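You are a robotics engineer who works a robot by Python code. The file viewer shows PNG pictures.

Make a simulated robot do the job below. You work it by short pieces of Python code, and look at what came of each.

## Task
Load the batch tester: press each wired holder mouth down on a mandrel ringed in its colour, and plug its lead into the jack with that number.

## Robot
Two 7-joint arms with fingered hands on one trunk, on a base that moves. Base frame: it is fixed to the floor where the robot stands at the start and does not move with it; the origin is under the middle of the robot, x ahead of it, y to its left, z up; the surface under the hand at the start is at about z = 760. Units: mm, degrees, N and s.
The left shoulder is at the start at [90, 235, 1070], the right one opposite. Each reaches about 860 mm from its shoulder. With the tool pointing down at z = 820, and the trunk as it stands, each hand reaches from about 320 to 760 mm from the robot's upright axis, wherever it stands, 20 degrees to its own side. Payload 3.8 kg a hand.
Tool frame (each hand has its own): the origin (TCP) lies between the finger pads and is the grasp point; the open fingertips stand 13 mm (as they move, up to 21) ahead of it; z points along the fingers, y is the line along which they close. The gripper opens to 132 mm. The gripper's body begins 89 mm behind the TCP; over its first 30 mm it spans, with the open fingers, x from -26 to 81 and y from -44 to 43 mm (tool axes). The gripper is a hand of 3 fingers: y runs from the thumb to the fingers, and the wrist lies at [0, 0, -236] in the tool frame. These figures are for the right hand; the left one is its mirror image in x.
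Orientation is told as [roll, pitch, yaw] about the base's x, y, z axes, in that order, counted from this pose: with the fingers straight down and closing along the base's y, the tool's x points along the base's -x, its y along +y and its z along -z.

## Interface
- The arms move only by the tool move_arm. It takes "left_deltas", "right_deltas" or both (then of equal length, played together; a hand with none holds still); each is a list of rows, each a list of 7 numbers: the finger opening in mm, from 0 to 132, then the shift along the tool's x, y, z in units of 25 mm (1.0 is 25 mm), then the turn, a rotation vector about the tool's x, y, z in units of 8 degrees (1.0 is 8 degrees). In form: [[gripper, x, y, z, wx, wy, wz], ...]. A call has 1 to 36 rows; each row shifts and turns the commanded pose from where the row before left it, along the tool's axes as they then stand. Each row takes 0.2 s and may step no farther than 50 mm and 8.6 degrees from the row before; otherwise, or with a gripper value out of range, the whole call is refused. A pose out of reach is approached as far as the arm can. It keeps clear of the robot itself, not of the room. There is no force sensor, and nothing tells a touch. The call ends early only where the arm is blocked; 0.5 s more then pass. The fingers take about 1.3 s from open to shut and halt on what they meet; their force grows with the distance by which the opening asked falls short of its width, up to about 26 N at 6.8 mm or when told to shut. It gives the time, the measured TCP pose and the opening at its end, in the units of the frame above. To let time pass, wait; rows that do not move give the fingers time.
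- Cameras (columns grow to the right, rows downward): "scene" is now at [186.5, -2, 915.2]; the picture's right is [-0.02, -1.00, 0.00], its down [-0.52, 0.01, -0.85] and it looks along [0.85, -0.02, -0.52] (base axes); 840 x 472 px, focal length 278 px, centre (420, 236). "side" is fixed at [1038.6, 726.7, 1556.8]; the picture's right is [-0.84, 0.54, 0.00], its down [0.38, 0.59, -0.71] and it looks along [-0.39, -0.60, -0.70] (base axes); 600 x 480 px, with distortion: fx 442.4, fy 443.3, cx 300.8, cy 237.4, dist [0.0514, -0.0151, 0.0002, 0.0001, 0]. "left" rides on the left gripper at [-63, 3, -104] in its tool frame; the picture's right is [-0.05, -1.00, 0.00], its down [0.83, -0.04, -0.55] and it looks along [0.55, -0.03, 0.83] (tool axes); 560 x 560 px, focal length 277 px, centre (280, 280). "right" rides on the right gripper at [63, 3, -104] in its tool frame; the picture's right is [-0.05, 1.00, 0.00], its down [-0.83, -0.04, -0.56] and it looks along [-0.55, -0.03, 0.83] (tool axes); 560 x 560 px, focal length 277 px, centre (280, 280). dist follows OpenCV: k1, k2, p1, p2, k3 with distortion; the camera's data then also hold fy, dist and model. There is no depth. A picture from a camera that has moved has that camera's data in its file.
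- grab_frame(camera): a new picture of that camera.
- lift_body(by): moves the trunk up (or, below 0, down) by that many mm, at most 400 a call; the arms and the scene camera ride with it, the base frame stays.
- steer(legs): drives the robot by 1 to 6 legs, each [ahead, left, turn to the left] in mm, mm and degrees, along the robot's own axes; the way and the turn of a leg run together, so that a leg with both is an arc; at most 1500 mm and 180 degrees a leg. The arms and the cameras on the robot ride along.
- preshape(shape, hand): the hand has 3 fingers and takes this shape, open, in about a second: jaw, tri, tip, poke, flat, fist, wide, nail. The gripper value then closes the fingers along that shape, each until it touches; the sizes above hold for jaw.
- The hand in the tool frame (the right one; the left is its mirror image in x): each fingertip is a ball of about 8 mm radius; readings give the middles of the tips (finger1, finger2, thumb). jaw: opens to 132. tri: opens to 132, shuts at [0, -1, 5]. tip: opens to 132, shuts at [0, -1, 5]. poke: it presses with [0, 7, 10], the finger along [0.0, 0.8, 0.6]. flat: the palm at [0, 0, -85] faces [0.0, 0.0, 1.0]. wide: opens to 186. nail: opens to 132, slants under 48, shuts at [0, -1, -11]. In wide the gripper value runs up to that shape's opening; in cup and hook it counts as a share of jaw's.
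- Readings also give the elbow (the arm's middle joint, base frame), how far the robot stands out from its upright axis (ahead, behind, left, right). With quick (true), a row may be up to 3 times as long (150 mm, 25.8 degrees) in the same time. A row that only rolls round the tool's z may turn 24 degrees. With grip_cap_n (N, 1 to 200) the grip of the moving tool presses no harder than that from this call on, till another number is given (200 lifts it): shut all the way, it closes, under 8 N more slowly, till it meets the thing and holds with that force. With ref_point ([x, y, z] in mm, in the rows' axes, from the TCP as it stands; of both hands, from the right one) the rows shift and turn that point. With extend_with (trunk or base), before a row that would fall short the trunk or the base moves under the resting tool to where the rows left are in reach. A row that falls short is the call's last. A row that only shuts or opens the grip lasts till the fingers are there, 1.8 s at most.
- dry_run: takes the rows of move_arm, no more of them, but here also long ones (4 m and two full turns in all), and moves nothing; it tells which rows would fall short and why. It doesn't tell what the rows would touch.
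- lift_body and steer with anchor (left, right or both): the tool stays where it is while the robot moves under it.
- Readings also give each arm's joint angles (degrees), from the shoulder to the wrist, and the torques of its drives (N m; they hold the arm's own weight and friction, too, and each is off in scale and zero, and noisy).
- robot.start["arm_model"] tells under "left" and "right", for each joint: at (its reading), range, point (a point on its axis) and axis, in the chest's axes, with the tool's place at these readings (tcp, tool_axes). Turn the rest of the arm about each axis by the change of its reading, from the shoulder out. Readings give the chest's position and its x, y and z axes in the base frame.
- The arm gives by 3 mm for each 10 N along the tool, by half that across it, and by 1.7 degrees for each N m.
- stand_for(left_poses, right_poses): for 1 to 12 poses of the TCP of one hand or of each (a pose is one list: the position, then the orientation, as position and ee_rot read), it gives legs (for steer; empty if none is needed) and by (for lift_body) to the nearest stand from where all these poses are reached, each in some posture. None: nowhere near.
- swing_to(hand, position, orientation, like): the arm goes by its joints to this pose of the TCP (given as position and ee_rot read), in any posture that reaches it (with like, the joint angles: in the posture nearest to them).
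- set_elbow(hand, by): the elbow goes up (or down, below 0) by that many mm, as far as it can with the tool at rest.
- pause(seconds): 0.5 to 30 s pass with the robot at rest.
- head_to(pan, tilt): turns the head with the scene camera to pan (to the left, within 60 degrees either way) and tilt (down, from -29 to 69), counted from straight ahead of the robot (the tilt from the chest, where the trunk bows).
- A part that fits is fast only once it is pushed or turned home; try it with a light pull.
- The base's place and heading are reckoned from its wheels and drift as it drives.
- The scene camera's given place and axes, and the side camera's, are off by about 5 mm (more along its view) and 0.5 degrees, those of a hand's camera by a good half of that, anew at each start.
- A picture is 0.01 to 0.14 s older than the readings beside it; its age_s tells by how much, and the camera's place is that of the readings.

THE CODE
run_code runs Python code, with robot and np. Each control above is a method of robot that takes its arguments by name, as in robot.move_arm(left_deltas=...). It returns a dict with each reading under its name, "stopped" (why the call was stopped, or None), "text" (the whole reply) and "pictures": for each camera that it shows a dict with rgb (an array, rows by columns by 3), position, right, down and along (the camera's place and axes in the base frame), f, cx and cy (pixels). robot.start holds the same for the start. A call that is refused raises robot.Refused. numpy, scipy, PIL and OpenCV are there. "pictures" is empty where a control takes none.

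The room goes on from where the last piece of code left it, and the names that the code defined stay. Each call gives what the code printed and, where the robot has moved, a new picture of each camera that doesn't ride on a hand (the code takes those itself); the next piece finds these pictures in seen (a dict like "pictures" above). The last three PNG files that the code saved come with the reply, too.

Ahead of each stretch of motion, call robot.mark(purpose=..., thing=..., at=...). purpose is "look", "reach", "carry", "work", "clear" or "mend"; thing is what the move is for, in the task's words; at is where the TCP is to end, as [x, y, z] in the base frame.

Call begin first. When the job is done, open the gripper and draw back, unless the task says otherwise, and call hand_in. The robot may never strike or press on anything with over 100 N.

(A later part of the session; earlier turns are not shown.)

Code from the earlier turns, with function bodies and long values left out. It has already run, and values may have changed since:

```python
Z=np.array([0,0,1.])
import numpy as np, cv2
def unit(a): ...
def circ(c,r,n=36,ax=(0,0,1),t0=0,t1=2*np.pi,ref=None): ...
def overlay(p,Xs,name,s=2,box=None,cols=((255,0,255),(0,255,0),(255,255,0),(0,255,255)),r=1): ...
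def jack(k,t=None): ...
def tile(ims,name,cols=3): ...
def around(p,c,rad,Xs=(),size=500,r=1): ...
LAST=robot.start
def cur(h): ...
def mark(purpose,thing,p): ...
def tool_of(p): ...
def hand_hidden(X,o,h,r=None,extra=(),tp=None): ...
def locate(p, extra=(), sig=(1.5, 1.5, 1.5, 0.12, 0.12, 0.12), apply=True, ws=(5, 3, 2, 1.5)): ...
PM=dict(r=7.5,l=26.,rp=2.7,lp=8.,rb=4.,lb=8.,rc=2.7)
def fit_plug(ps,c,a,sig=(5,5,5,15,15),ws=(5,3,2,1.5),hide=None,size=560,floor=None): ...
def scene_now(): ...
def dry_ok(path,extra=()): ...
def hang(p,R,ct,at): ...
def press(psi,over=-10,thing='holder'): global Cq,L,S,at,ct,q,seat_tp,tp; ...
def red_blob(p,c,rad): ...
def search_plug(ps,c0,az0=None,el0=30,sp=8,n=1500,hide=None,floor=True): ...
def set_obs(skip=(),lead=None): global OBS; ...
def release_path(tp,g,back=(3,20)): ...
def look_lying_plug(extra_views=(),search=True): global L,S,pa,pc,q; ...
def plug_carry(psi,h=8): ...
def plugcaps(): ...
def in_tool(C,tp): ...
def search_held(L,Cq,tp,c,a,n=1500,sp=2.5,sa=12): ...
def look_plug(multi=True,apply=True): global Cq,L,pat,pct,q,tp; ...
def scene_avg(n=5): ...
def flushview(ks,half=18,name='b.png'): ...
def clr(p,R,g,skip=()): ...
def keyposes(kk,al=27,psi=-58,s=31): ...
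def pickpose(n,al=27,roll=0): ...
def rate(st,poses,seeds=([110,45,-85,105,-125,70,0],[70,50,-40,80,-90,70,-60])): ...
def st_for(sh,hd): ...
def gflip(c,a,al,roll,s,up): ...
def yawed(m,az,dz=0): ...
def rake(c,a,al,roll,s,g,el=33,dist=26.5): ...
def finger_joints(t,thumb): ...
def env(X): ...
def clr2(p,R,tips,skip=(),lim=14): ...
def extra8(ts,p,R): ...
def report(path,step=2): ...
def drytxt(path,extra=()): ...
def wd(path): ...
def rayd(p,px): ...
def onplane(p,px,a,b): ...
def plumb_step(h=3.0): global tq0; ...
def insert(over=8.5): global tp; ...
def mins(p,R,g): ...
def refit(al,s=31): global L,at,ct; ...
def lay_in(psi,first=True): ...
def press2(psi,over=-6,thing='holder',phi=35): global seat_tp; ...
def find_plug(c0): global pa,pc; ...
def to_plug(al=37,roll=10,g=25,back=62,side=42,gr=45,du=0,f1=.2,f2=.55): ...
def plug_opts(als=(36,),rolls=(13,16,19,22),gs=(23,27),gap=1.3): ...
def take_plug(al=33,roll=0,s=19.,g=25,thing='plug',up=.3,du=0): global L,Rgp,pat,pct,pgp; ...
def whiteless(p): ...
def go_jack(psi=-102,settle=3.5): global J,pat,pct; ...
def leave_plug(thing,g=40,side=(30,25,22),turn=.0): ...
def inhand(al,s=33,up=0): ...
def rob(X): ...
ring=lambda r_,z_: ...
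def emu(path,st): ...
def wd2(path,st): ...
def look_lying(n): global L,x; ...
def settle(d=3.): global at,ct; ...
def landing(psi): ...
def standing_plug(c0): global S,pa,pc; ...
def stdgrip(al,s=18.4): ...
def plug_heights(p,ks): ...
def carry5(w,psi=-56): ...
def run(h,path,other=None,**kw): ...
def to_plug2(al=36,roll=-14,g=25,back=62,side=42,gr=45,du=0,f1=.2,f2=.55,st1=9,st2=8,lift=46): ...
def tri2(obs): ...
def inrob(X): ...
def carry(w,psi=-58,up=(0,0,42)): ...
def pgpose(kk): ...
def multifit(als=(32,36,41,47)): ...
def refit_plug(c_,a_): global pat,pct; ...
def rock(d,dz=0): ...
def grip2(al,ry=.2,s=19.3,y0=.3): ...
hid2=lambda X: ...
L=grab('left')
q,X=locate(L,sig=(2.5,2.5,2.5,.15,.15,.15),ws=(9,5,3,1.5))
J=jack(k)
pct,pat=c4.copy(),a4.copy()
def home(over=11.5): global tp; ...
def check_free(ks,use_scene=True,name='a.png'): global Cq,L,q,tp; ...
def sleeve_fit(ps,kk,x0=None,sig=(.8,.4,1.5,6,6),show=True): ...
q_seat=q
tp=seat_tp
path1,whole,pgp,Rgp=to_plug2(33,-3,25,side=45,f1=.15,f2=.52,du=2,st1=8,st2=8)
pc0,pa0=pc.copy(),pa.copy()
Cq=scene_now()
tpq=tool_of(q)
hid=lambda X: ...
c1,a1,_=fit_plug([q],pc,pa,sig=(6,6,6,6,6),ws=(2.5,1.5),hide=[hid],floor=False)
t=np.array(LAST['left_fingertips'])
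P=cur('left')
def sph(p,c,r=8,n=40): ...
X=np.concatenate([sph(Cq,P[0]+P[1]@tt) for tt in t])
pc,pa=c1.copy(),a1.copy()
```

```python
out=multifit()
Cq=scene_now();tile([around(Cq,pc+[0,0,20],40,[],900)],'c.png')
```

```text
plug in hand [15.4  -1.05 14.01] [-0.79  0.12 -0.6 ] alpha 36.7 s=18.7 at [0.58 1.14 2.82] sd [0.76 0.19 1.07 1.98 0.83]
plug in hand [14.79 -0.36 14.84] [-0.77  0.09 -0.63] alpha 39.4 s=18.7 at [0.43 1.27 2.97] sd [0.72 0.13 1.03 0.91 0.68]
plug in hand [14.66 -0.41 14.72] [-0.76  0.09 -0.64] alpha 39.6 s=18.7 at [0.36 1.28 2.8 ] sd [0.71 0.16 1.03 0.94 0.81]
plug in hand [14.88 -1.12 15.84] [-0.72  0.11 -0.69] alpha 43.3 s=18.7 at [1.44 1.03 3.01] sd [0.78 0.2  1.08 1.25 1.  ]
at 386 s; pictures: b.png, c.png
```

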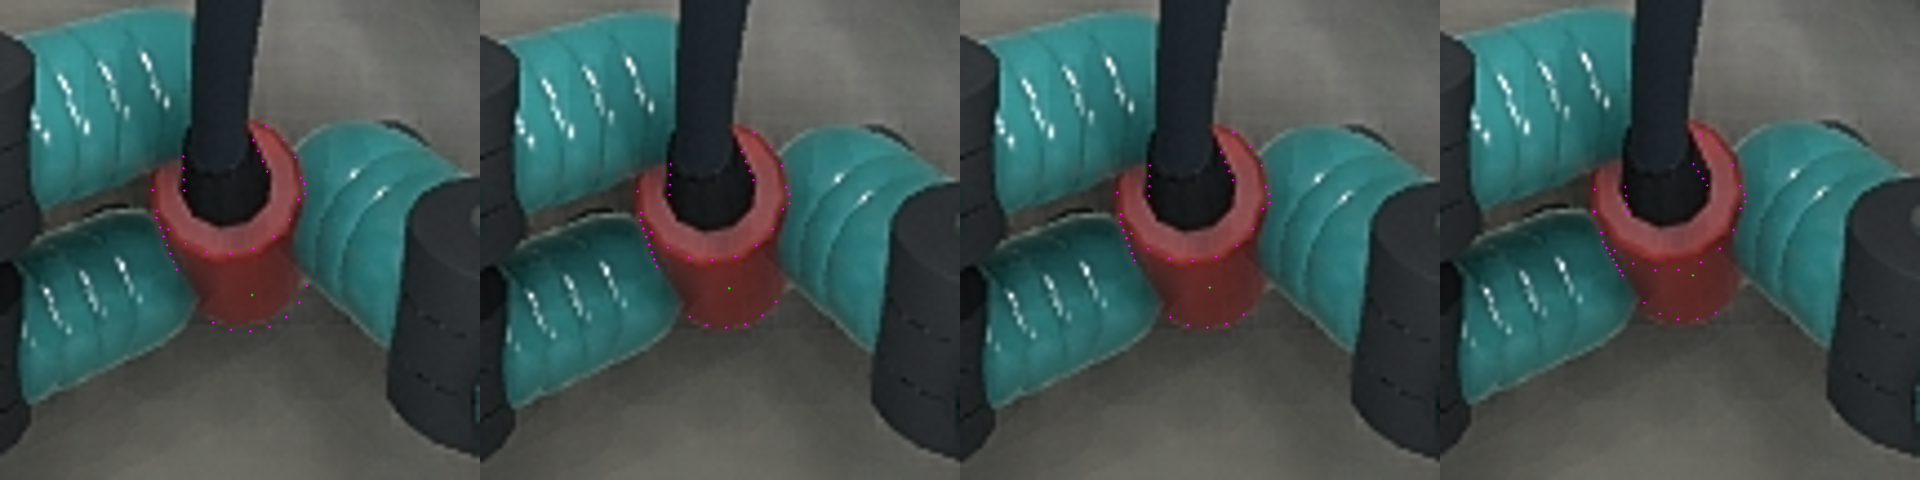

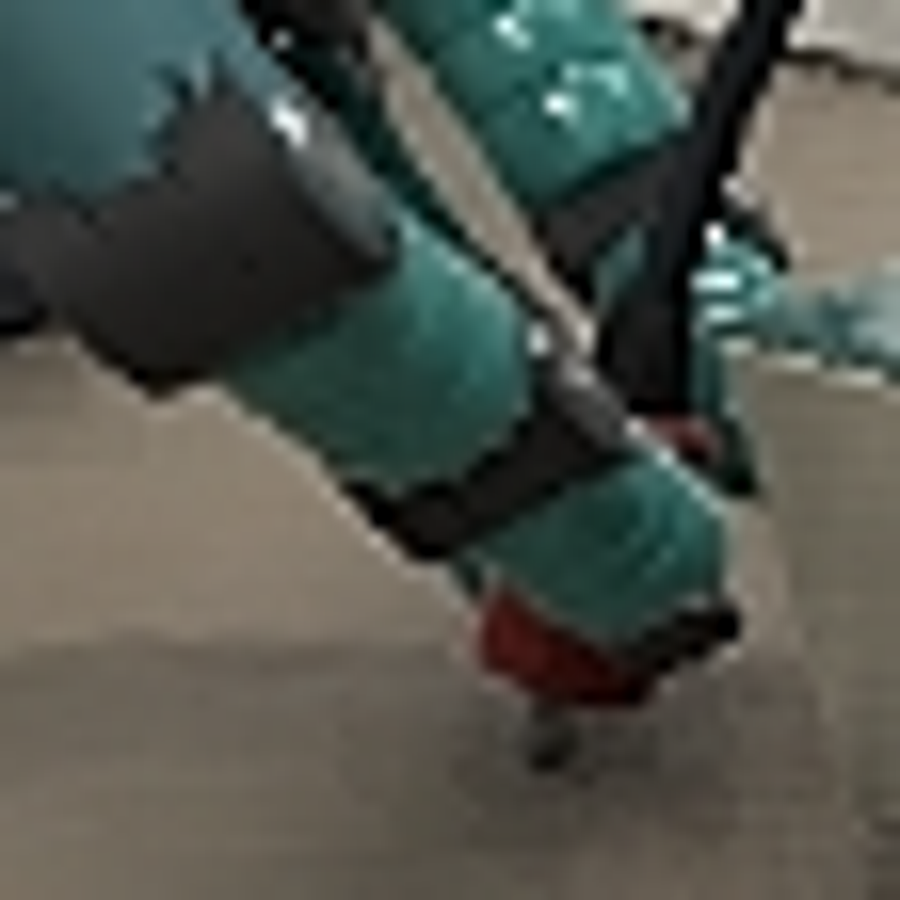

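```python
pct,pat=out[1][0].copy(),out[1][1].copy()
go_jack(-99,2)
```

```text
hand clearance {'tester': (1.3, 10, [12, 13, 5])}
tip [[562.0, 381.0, 767.0], [560.0, 384.0, 800.0], [529.0, 364.0, 833.0], [494.0, 347.0, 831.0], [482.0, 342.0, 818.0]]
[477, 458, 416, 374, 367] alpha 41.39278440139694
10 rows: every row is in reach
t 388.2 stopped None | tcp [476.7  343.6  840.46] z [-0.12 -0.74 -0.67] grip 8.2 q [116.2, 81.9, -103.8, 124.9, -139.2, 27.0, -35.3] elb [ 636.  754. 1126.]
   off cmd [-3.62 -0.5  -4.72] 0.50 deg
[[-11.9, 9.3, 3.3], [12.4, 13.1, 5.0], [-0.4, -10.3, 3.4]]
locate n 114 true-cmd [-2.89 -0.63 -4.56  0.06 -0.02 -0.16] pic-cmd [-2.17 -0.53 -2.73] sd [0.46 0.3  0.43]
[np.float64(37.9), np.float64(37.9), np.float64(37.8), np.float64(37.6), np.float64(37.6)]
plug in hand [11.52  1.39 15.72] [-0.62  0.06 -0.78] alpha 51.2 s=18.7 at [-0.15  2.5   1.15] sd [0.25 0.17 0.34 1.15 0.99]
plug in hand [13.01 -0.04 14.07] [-0.69  0.12 -0.72] alpha 45.8 s=18.7 at [0.15 2.13 0.67] sd [0.21 0.15 0.31 0.64 0.7 ]
tip-J [-3.12 -1.22  3.85] axis [0.05 0.07 1.  ]
at 388 s; pictures: scene, side, a.png
```

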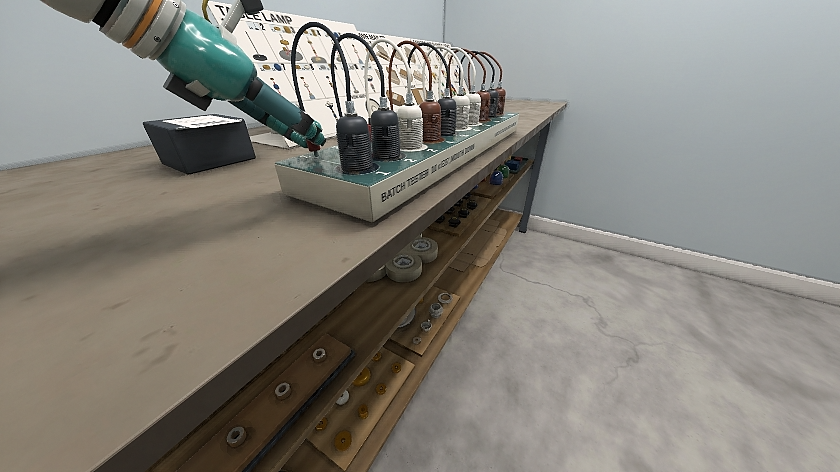

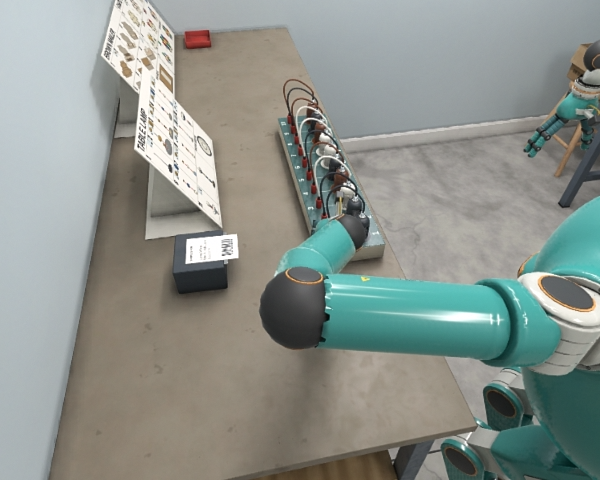

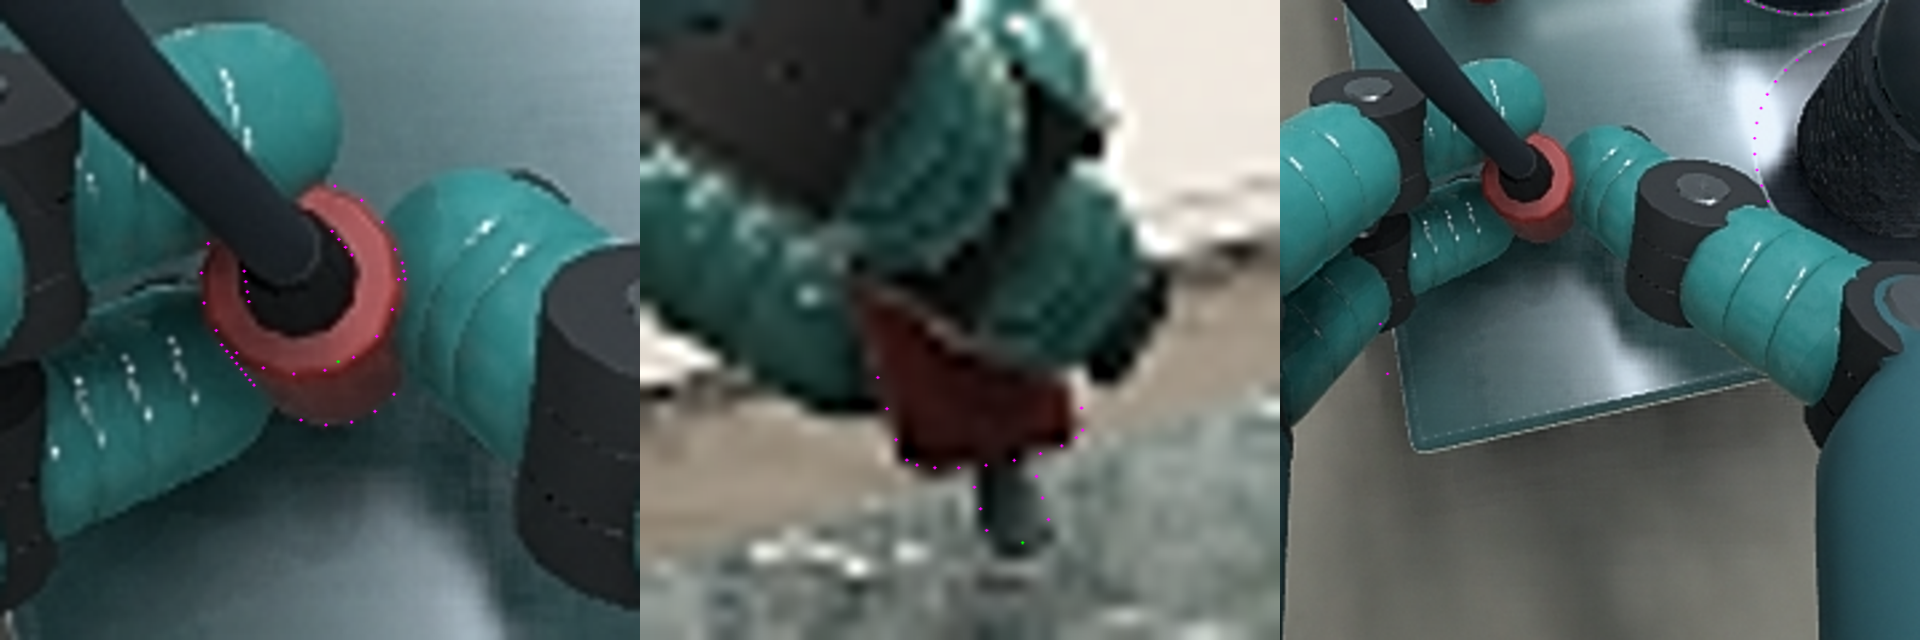

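```python
C2=scene_now()
ring=circ(J,3.9,24)[0]
tile([around(C2,J+[0,0,8],20,[],900),around(C2,J+[0,0,8],20,[ring,np.array([tp[0]+tp[1]@(pct-PM['lp']*pat)])],900)],'a.png')
q2,X=locate(L,plugcaps(),apply=False,sig=(2,2,2,.15,.15,.15),ws=(4,2,1.5));tile([overlay(q2,[X],None,2.2)],'b.png')
```

```text
locate n 111 true-cmd [-0.02 -0.11 -0.1  -0.01 -0.04 -0.03] pic-cmd [0.71 0.1  1.83] sd [0.47 0.3  0.42]
at 388 s; pictures: a.png, b.png
```

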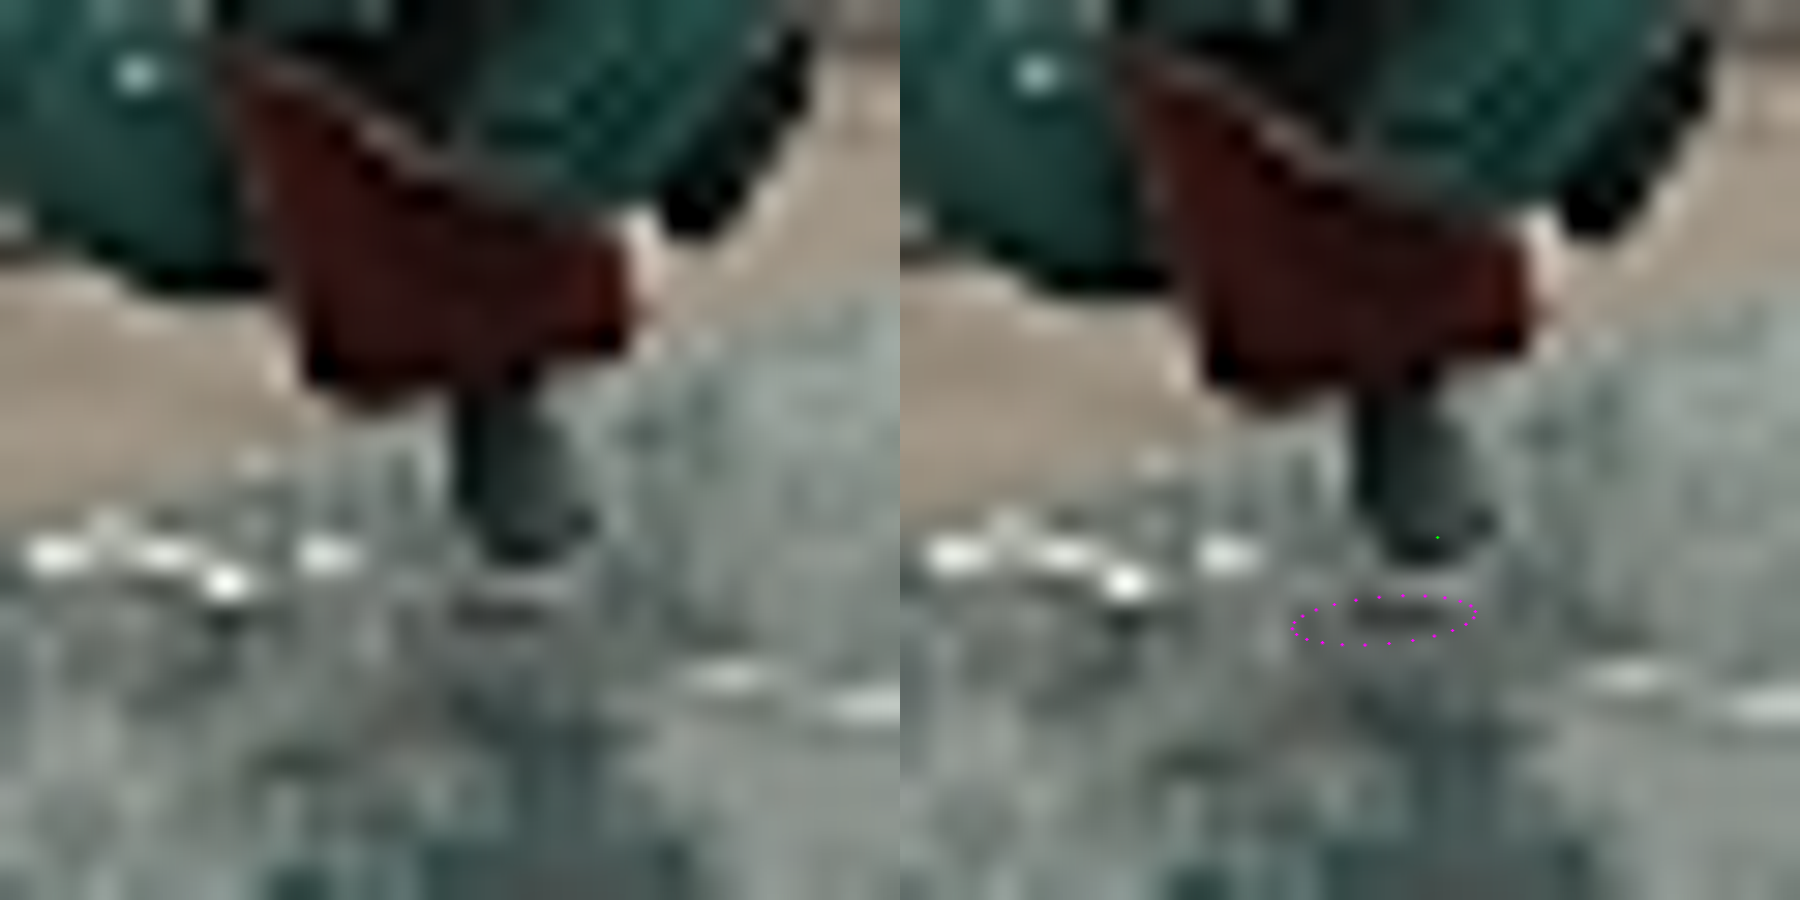

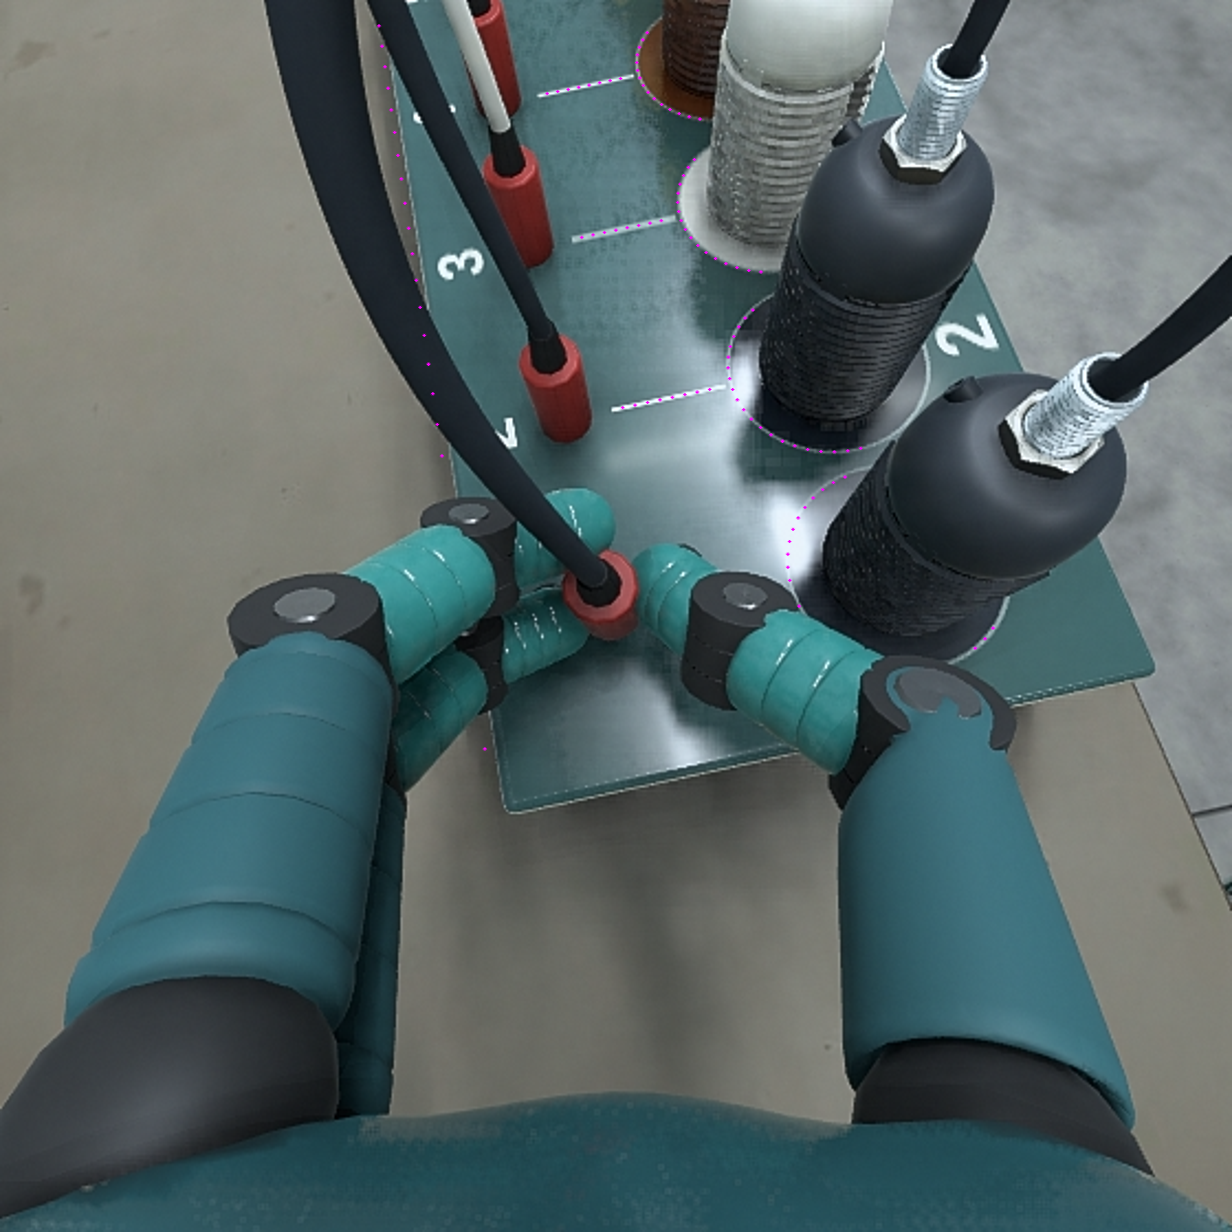

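```python
plumb_step(3)
C2=scene_now();tile([around(C2,J+[0,0,8],20,[],900),around(C2,J+[0,0,8],20,[ring,np.array([tp[0]+tp[1]@(pct-PM['lp']*pat)])],900)],'b.png')
t=np.array(LAST['left_fingertips']);print((t-pct)@pat)
```

```text
t 389.3 stopped None | tcp [479.87 343.41 839.66] z [-0.08 -0.69 -0.72] grip 8.2 q [121.1, 79.9, -107.0, 124.0, -131.5, 30.3, -40.7] elb [ 629.  742. 1142.]
   off cmd [ 0.61  0.64 -0.18] 0.42 deg
[[-12.5, 7.4, 5.0], [12.4, 13.1, 5.0], [-0.4, -10.3, 3.4]]
locate n 114 true-cmd [ 0.74  0.58 -0.72 -0.01 -0.03  0.15] pic-cmd [0.96 0.53 1.04] sd [0.42 0.29 0.37]
plug in hand [12.97 -0.06 14.28] [-0.68  0.11 -0.73] alpha 46.5 s=18.7 at [0.27 2.03 0.71] sd [0.23 0.16 0.34 0.68 0.75]
tip-J [0.71 0.3  2.15] axis [-0.    0.01  1.  ]
[24.86  8.6  15.82]
at 389 s; pictures: scene, side, a.png, b.png
```

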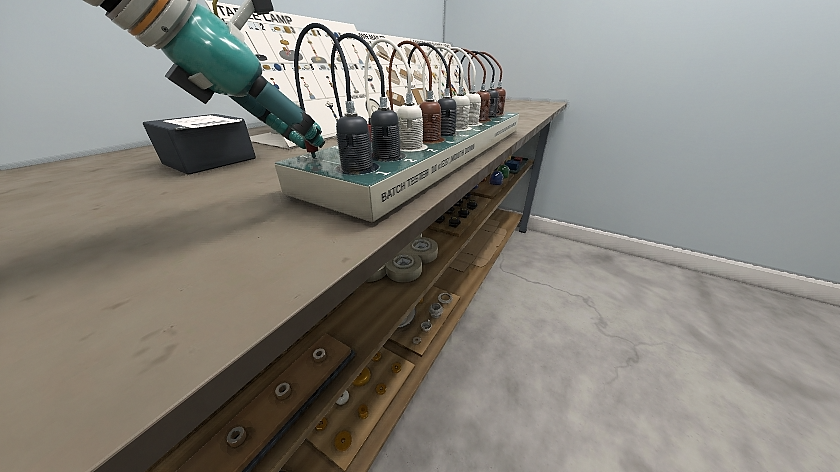

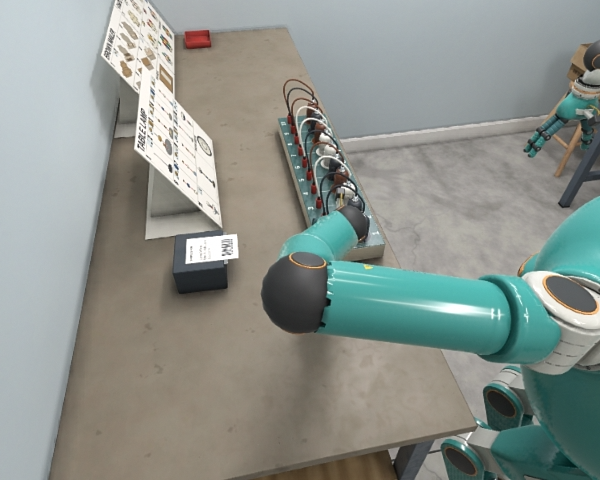

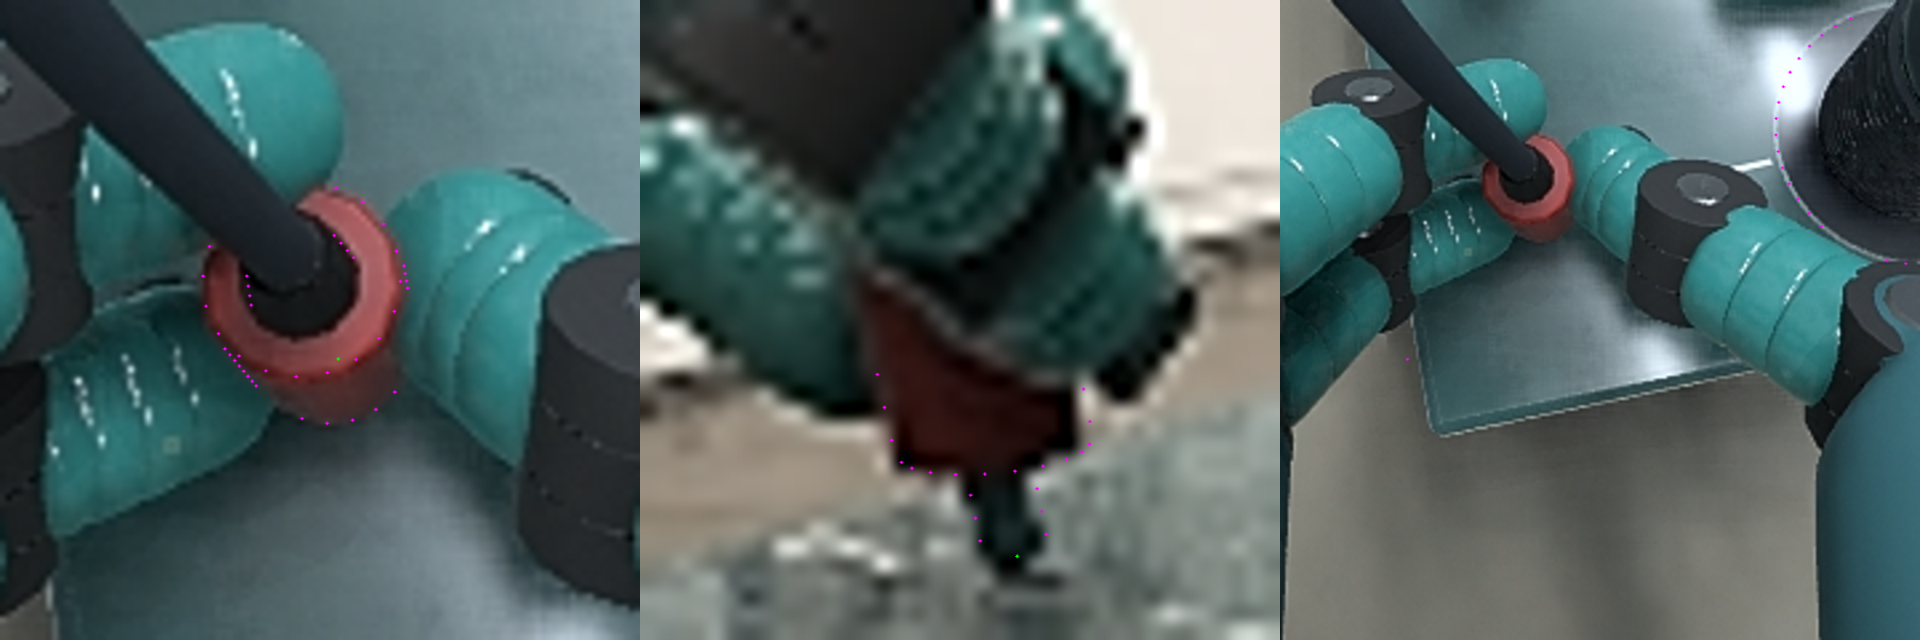

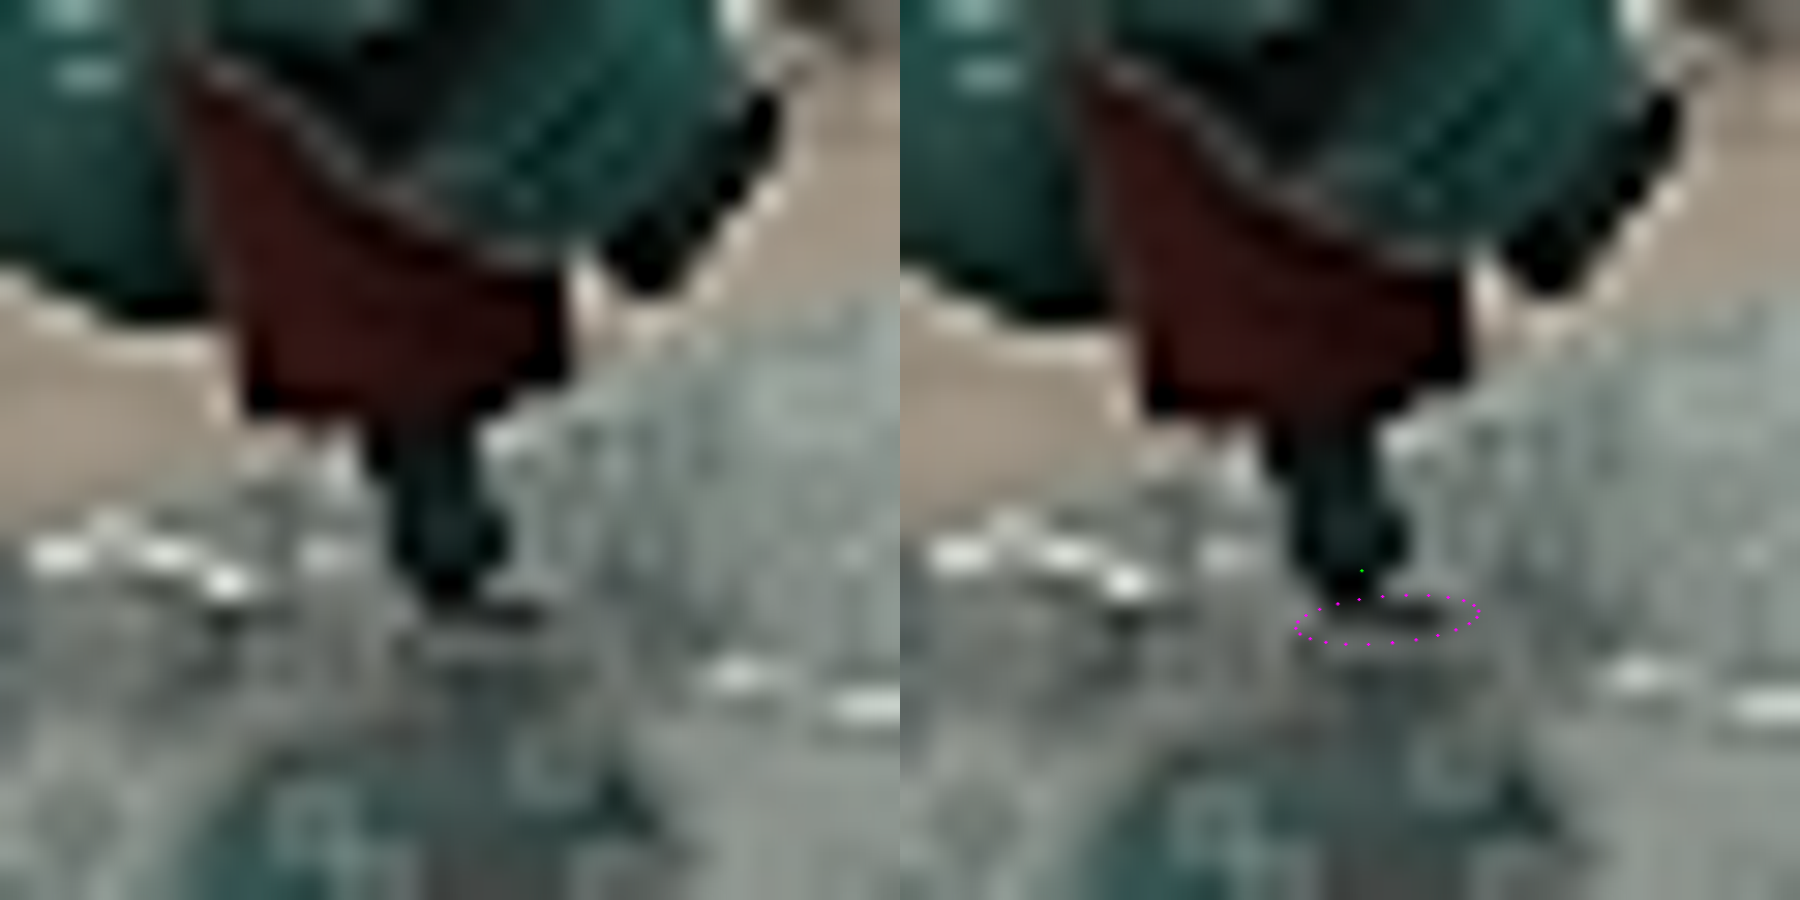

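```python
J=jack(1)+[-.3,-.2,0];insert(10);J=jack(1)
t=np.array(LAST['left_fingertips']);print((t-pct)@pat,[(tp[0]+tp[1]@tt-J).round(1).tolist() for tt in t])
C2=scene_now();tile([around(C2,J+[0,0,8],20,[],900),around(C2,J+[0,0,8],20,[circ(J,7.4,30)[0]],900)],'c.png')
```

```text
10 rows: every row is in reach
t 391.5 stopped None | tcp [476.04 341.95 829.46] z [-0.08 -0.69 -0.72] grip 9.1 q [118.5, 78.8, -105.8, 123.4, -134.4, 30.9, -39.3] elb [ 631.  735. 1131.]
   off cmd [-2.99 -0.53 10.88] 1.02 deg
force [-0.49 -1.32 16.02] [[-11.7, 6.6, 4.1], [11.6, 13.1, 3.8], [-1.0, -10.3, 2.1]] None
locate n 101 true-cmd [-0.34  0.34  1.75 -0.13 -0.05 -0.15] pic-cmd [ 0.05 -1.04  1.77] sd [0.41 0.32 0.48]
plug in hand [14.    0.25 14.44] [-0.68  0.13 -0.72] alpha 46.4 s=18.7 at [1.35 2.73 0.89] sd [0.22 0.16 0.33 0.69 0.81]
tip-J [ 0.06  0.84 -7.42] axis [ 0.02 -0.    1.  ]
[25.71 11.03 17.68] [[0.4, -11.5, 26.7], [12.6, 3.1, 11.8], [-13.0, 1.3, 18.9]]
at 392 s; pictures: scene, side, a.png, b.png, c.png
```

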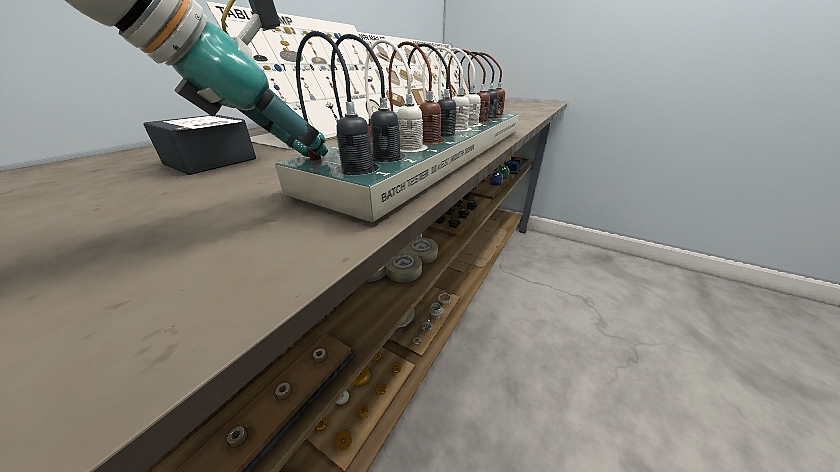

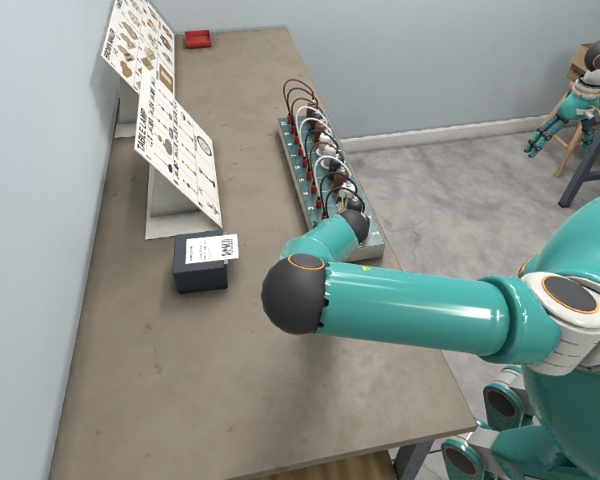

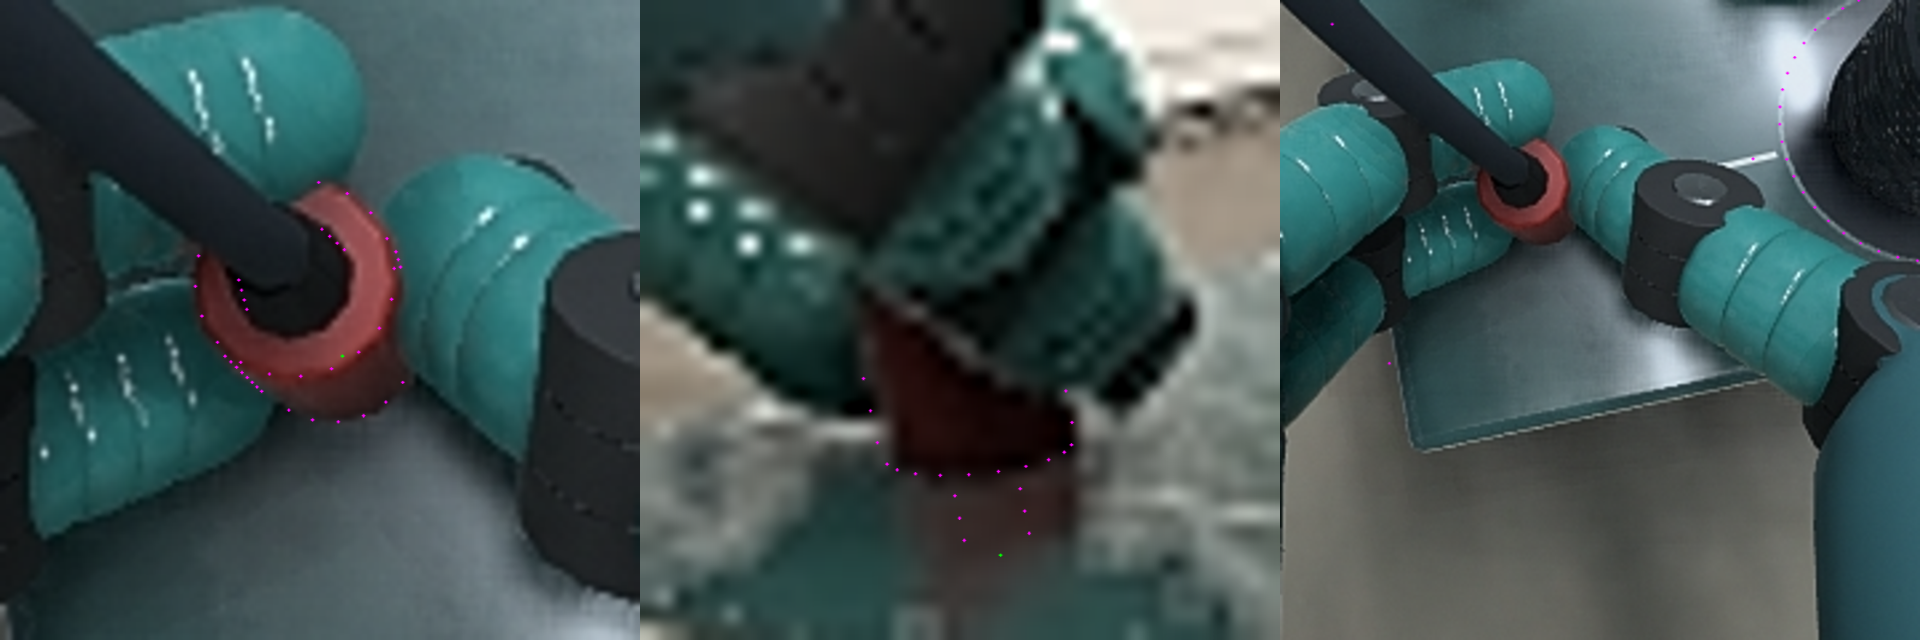

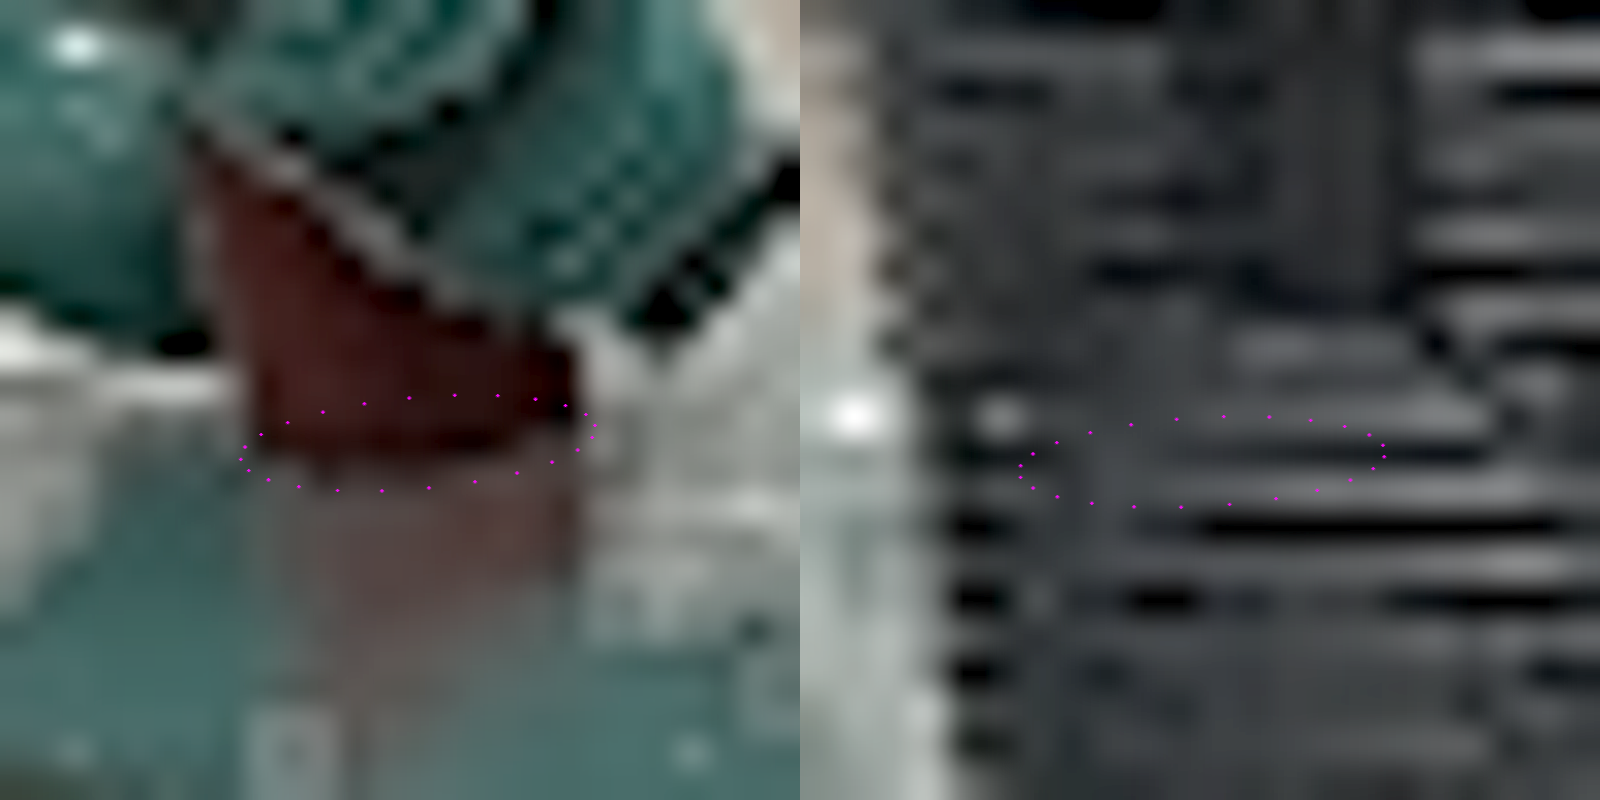

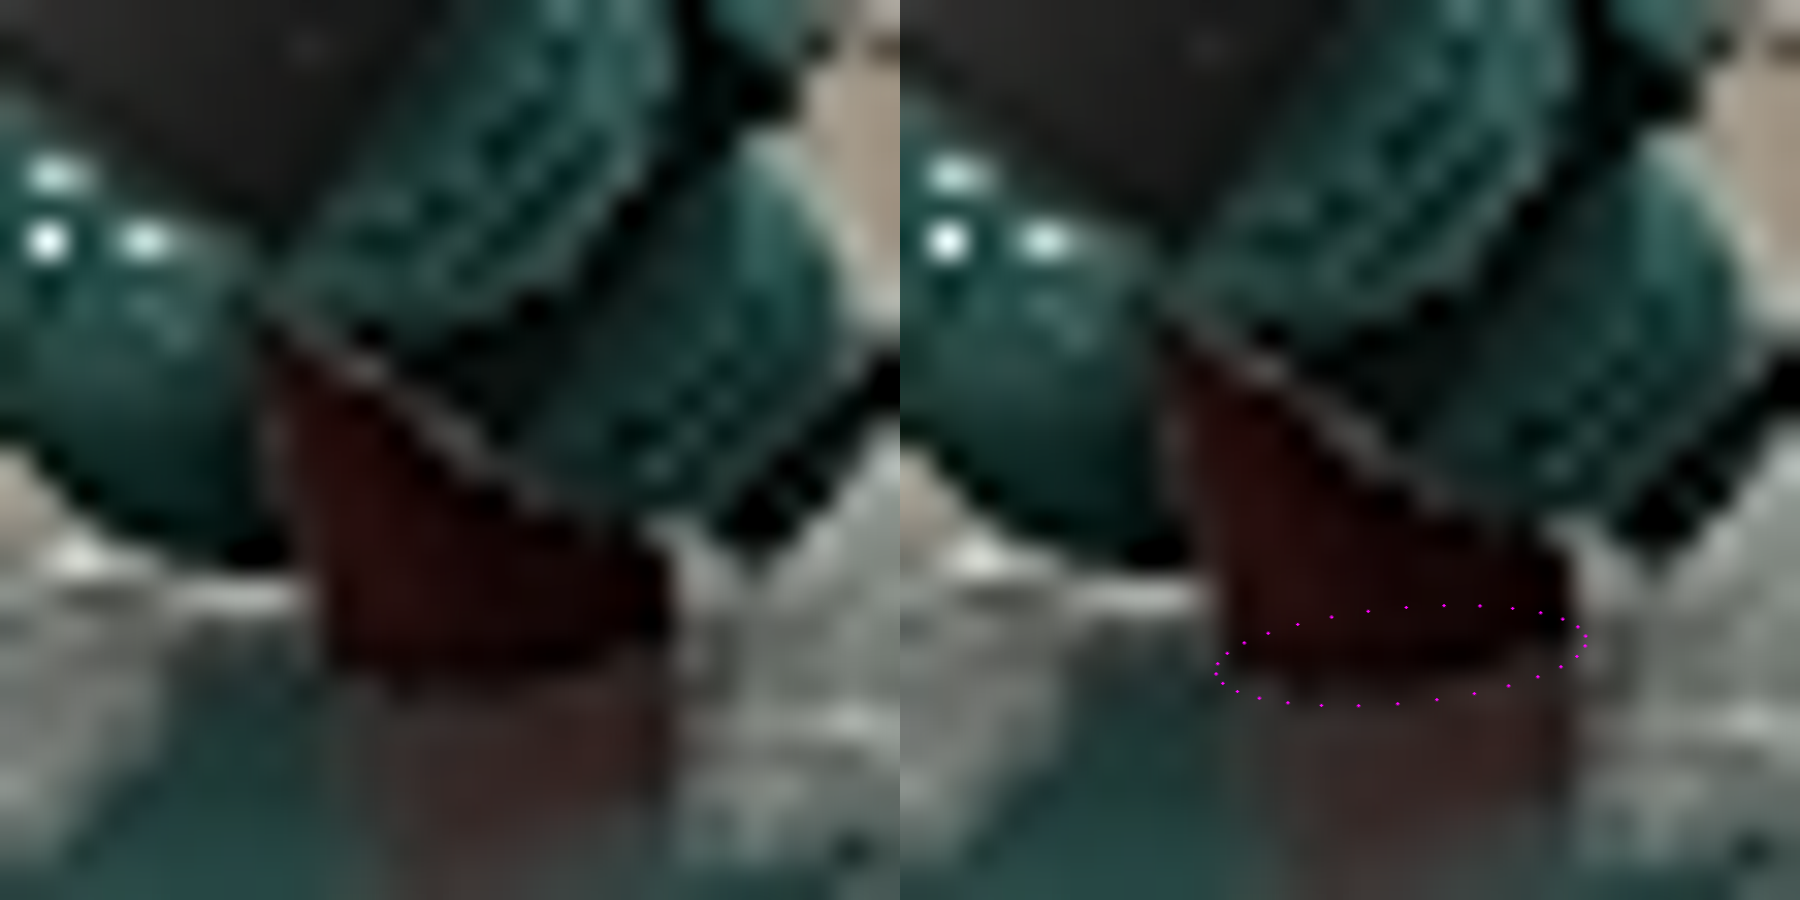

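```python
path1,pn,Rn=release_path(tp,26);dry_ok(path1);mark('clear','plug of holder 1',pn);r=run('left',path1);print(r['left_fingertips'])
check_free([1,2],False);tile(sleeve_fit([q],1)+sleeve_fit([q,Cq],1)+sleeve_fit([q],2),'b.png')
```

```text
3 rows: every row is in reach
t 393.0 stopped None | tcp [478.21 341.6  829.86] z [-0.08 -0.68 -0.73] grip 26.9 q [119.4, 78.9, -106.2, 123.2, -132.1, 30.8, -40.5] elb [ 631.  736. 1137.]
   off cmd [-0.82 -0.88 -0.47] 0.47 deg
[[-11.5, 20.8, 5.2], [11.8, 21.2, 4.9], [-0.2, -22.2, 4.1]]
locate n 113 true-cmd [ 0.25 -0.71 -0.64 -0.09 -0.03  0.04] pic-cmd [ 2.21 -0.5  -0.06] sd [0.42 0.31 0.33]
plug mid [480.85 342.22 823.41] axis [0.06 0.02 1.  ] az 22 el 87 tip [479.66 341.74 802.05] sd [0.08 0.18 0.92 0.46 0.59]
1 base-J [-1.18  0.03  1.03] tilt [3.2  1.28]
plug mid [480.37 281.76 822.15] axis [0.03 0.01 1.  ] az 14 el 88 tip [479.73 281.61 800.76] sd [0.09 0.35 0.56 0.42 0.88]
2 base-J [-1.32 -0.23 -0.25] tilt [1.69 0.42]
1 [-1.2  -0.04  0.61  3.31  1.33] [0.15 0.18 0.9  0.51 0.62]
1 [-1.16  0.02  0.77  3.17  1.35] [0.14 0.15 0.34 0.5  0.58]
2 [-1.28 -0.2  -0.36  1.46  0.06] [0.15 0.33 0.66 0.51 1.02]
at 393 s; pictures: scene, side, a.png, b.png
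```

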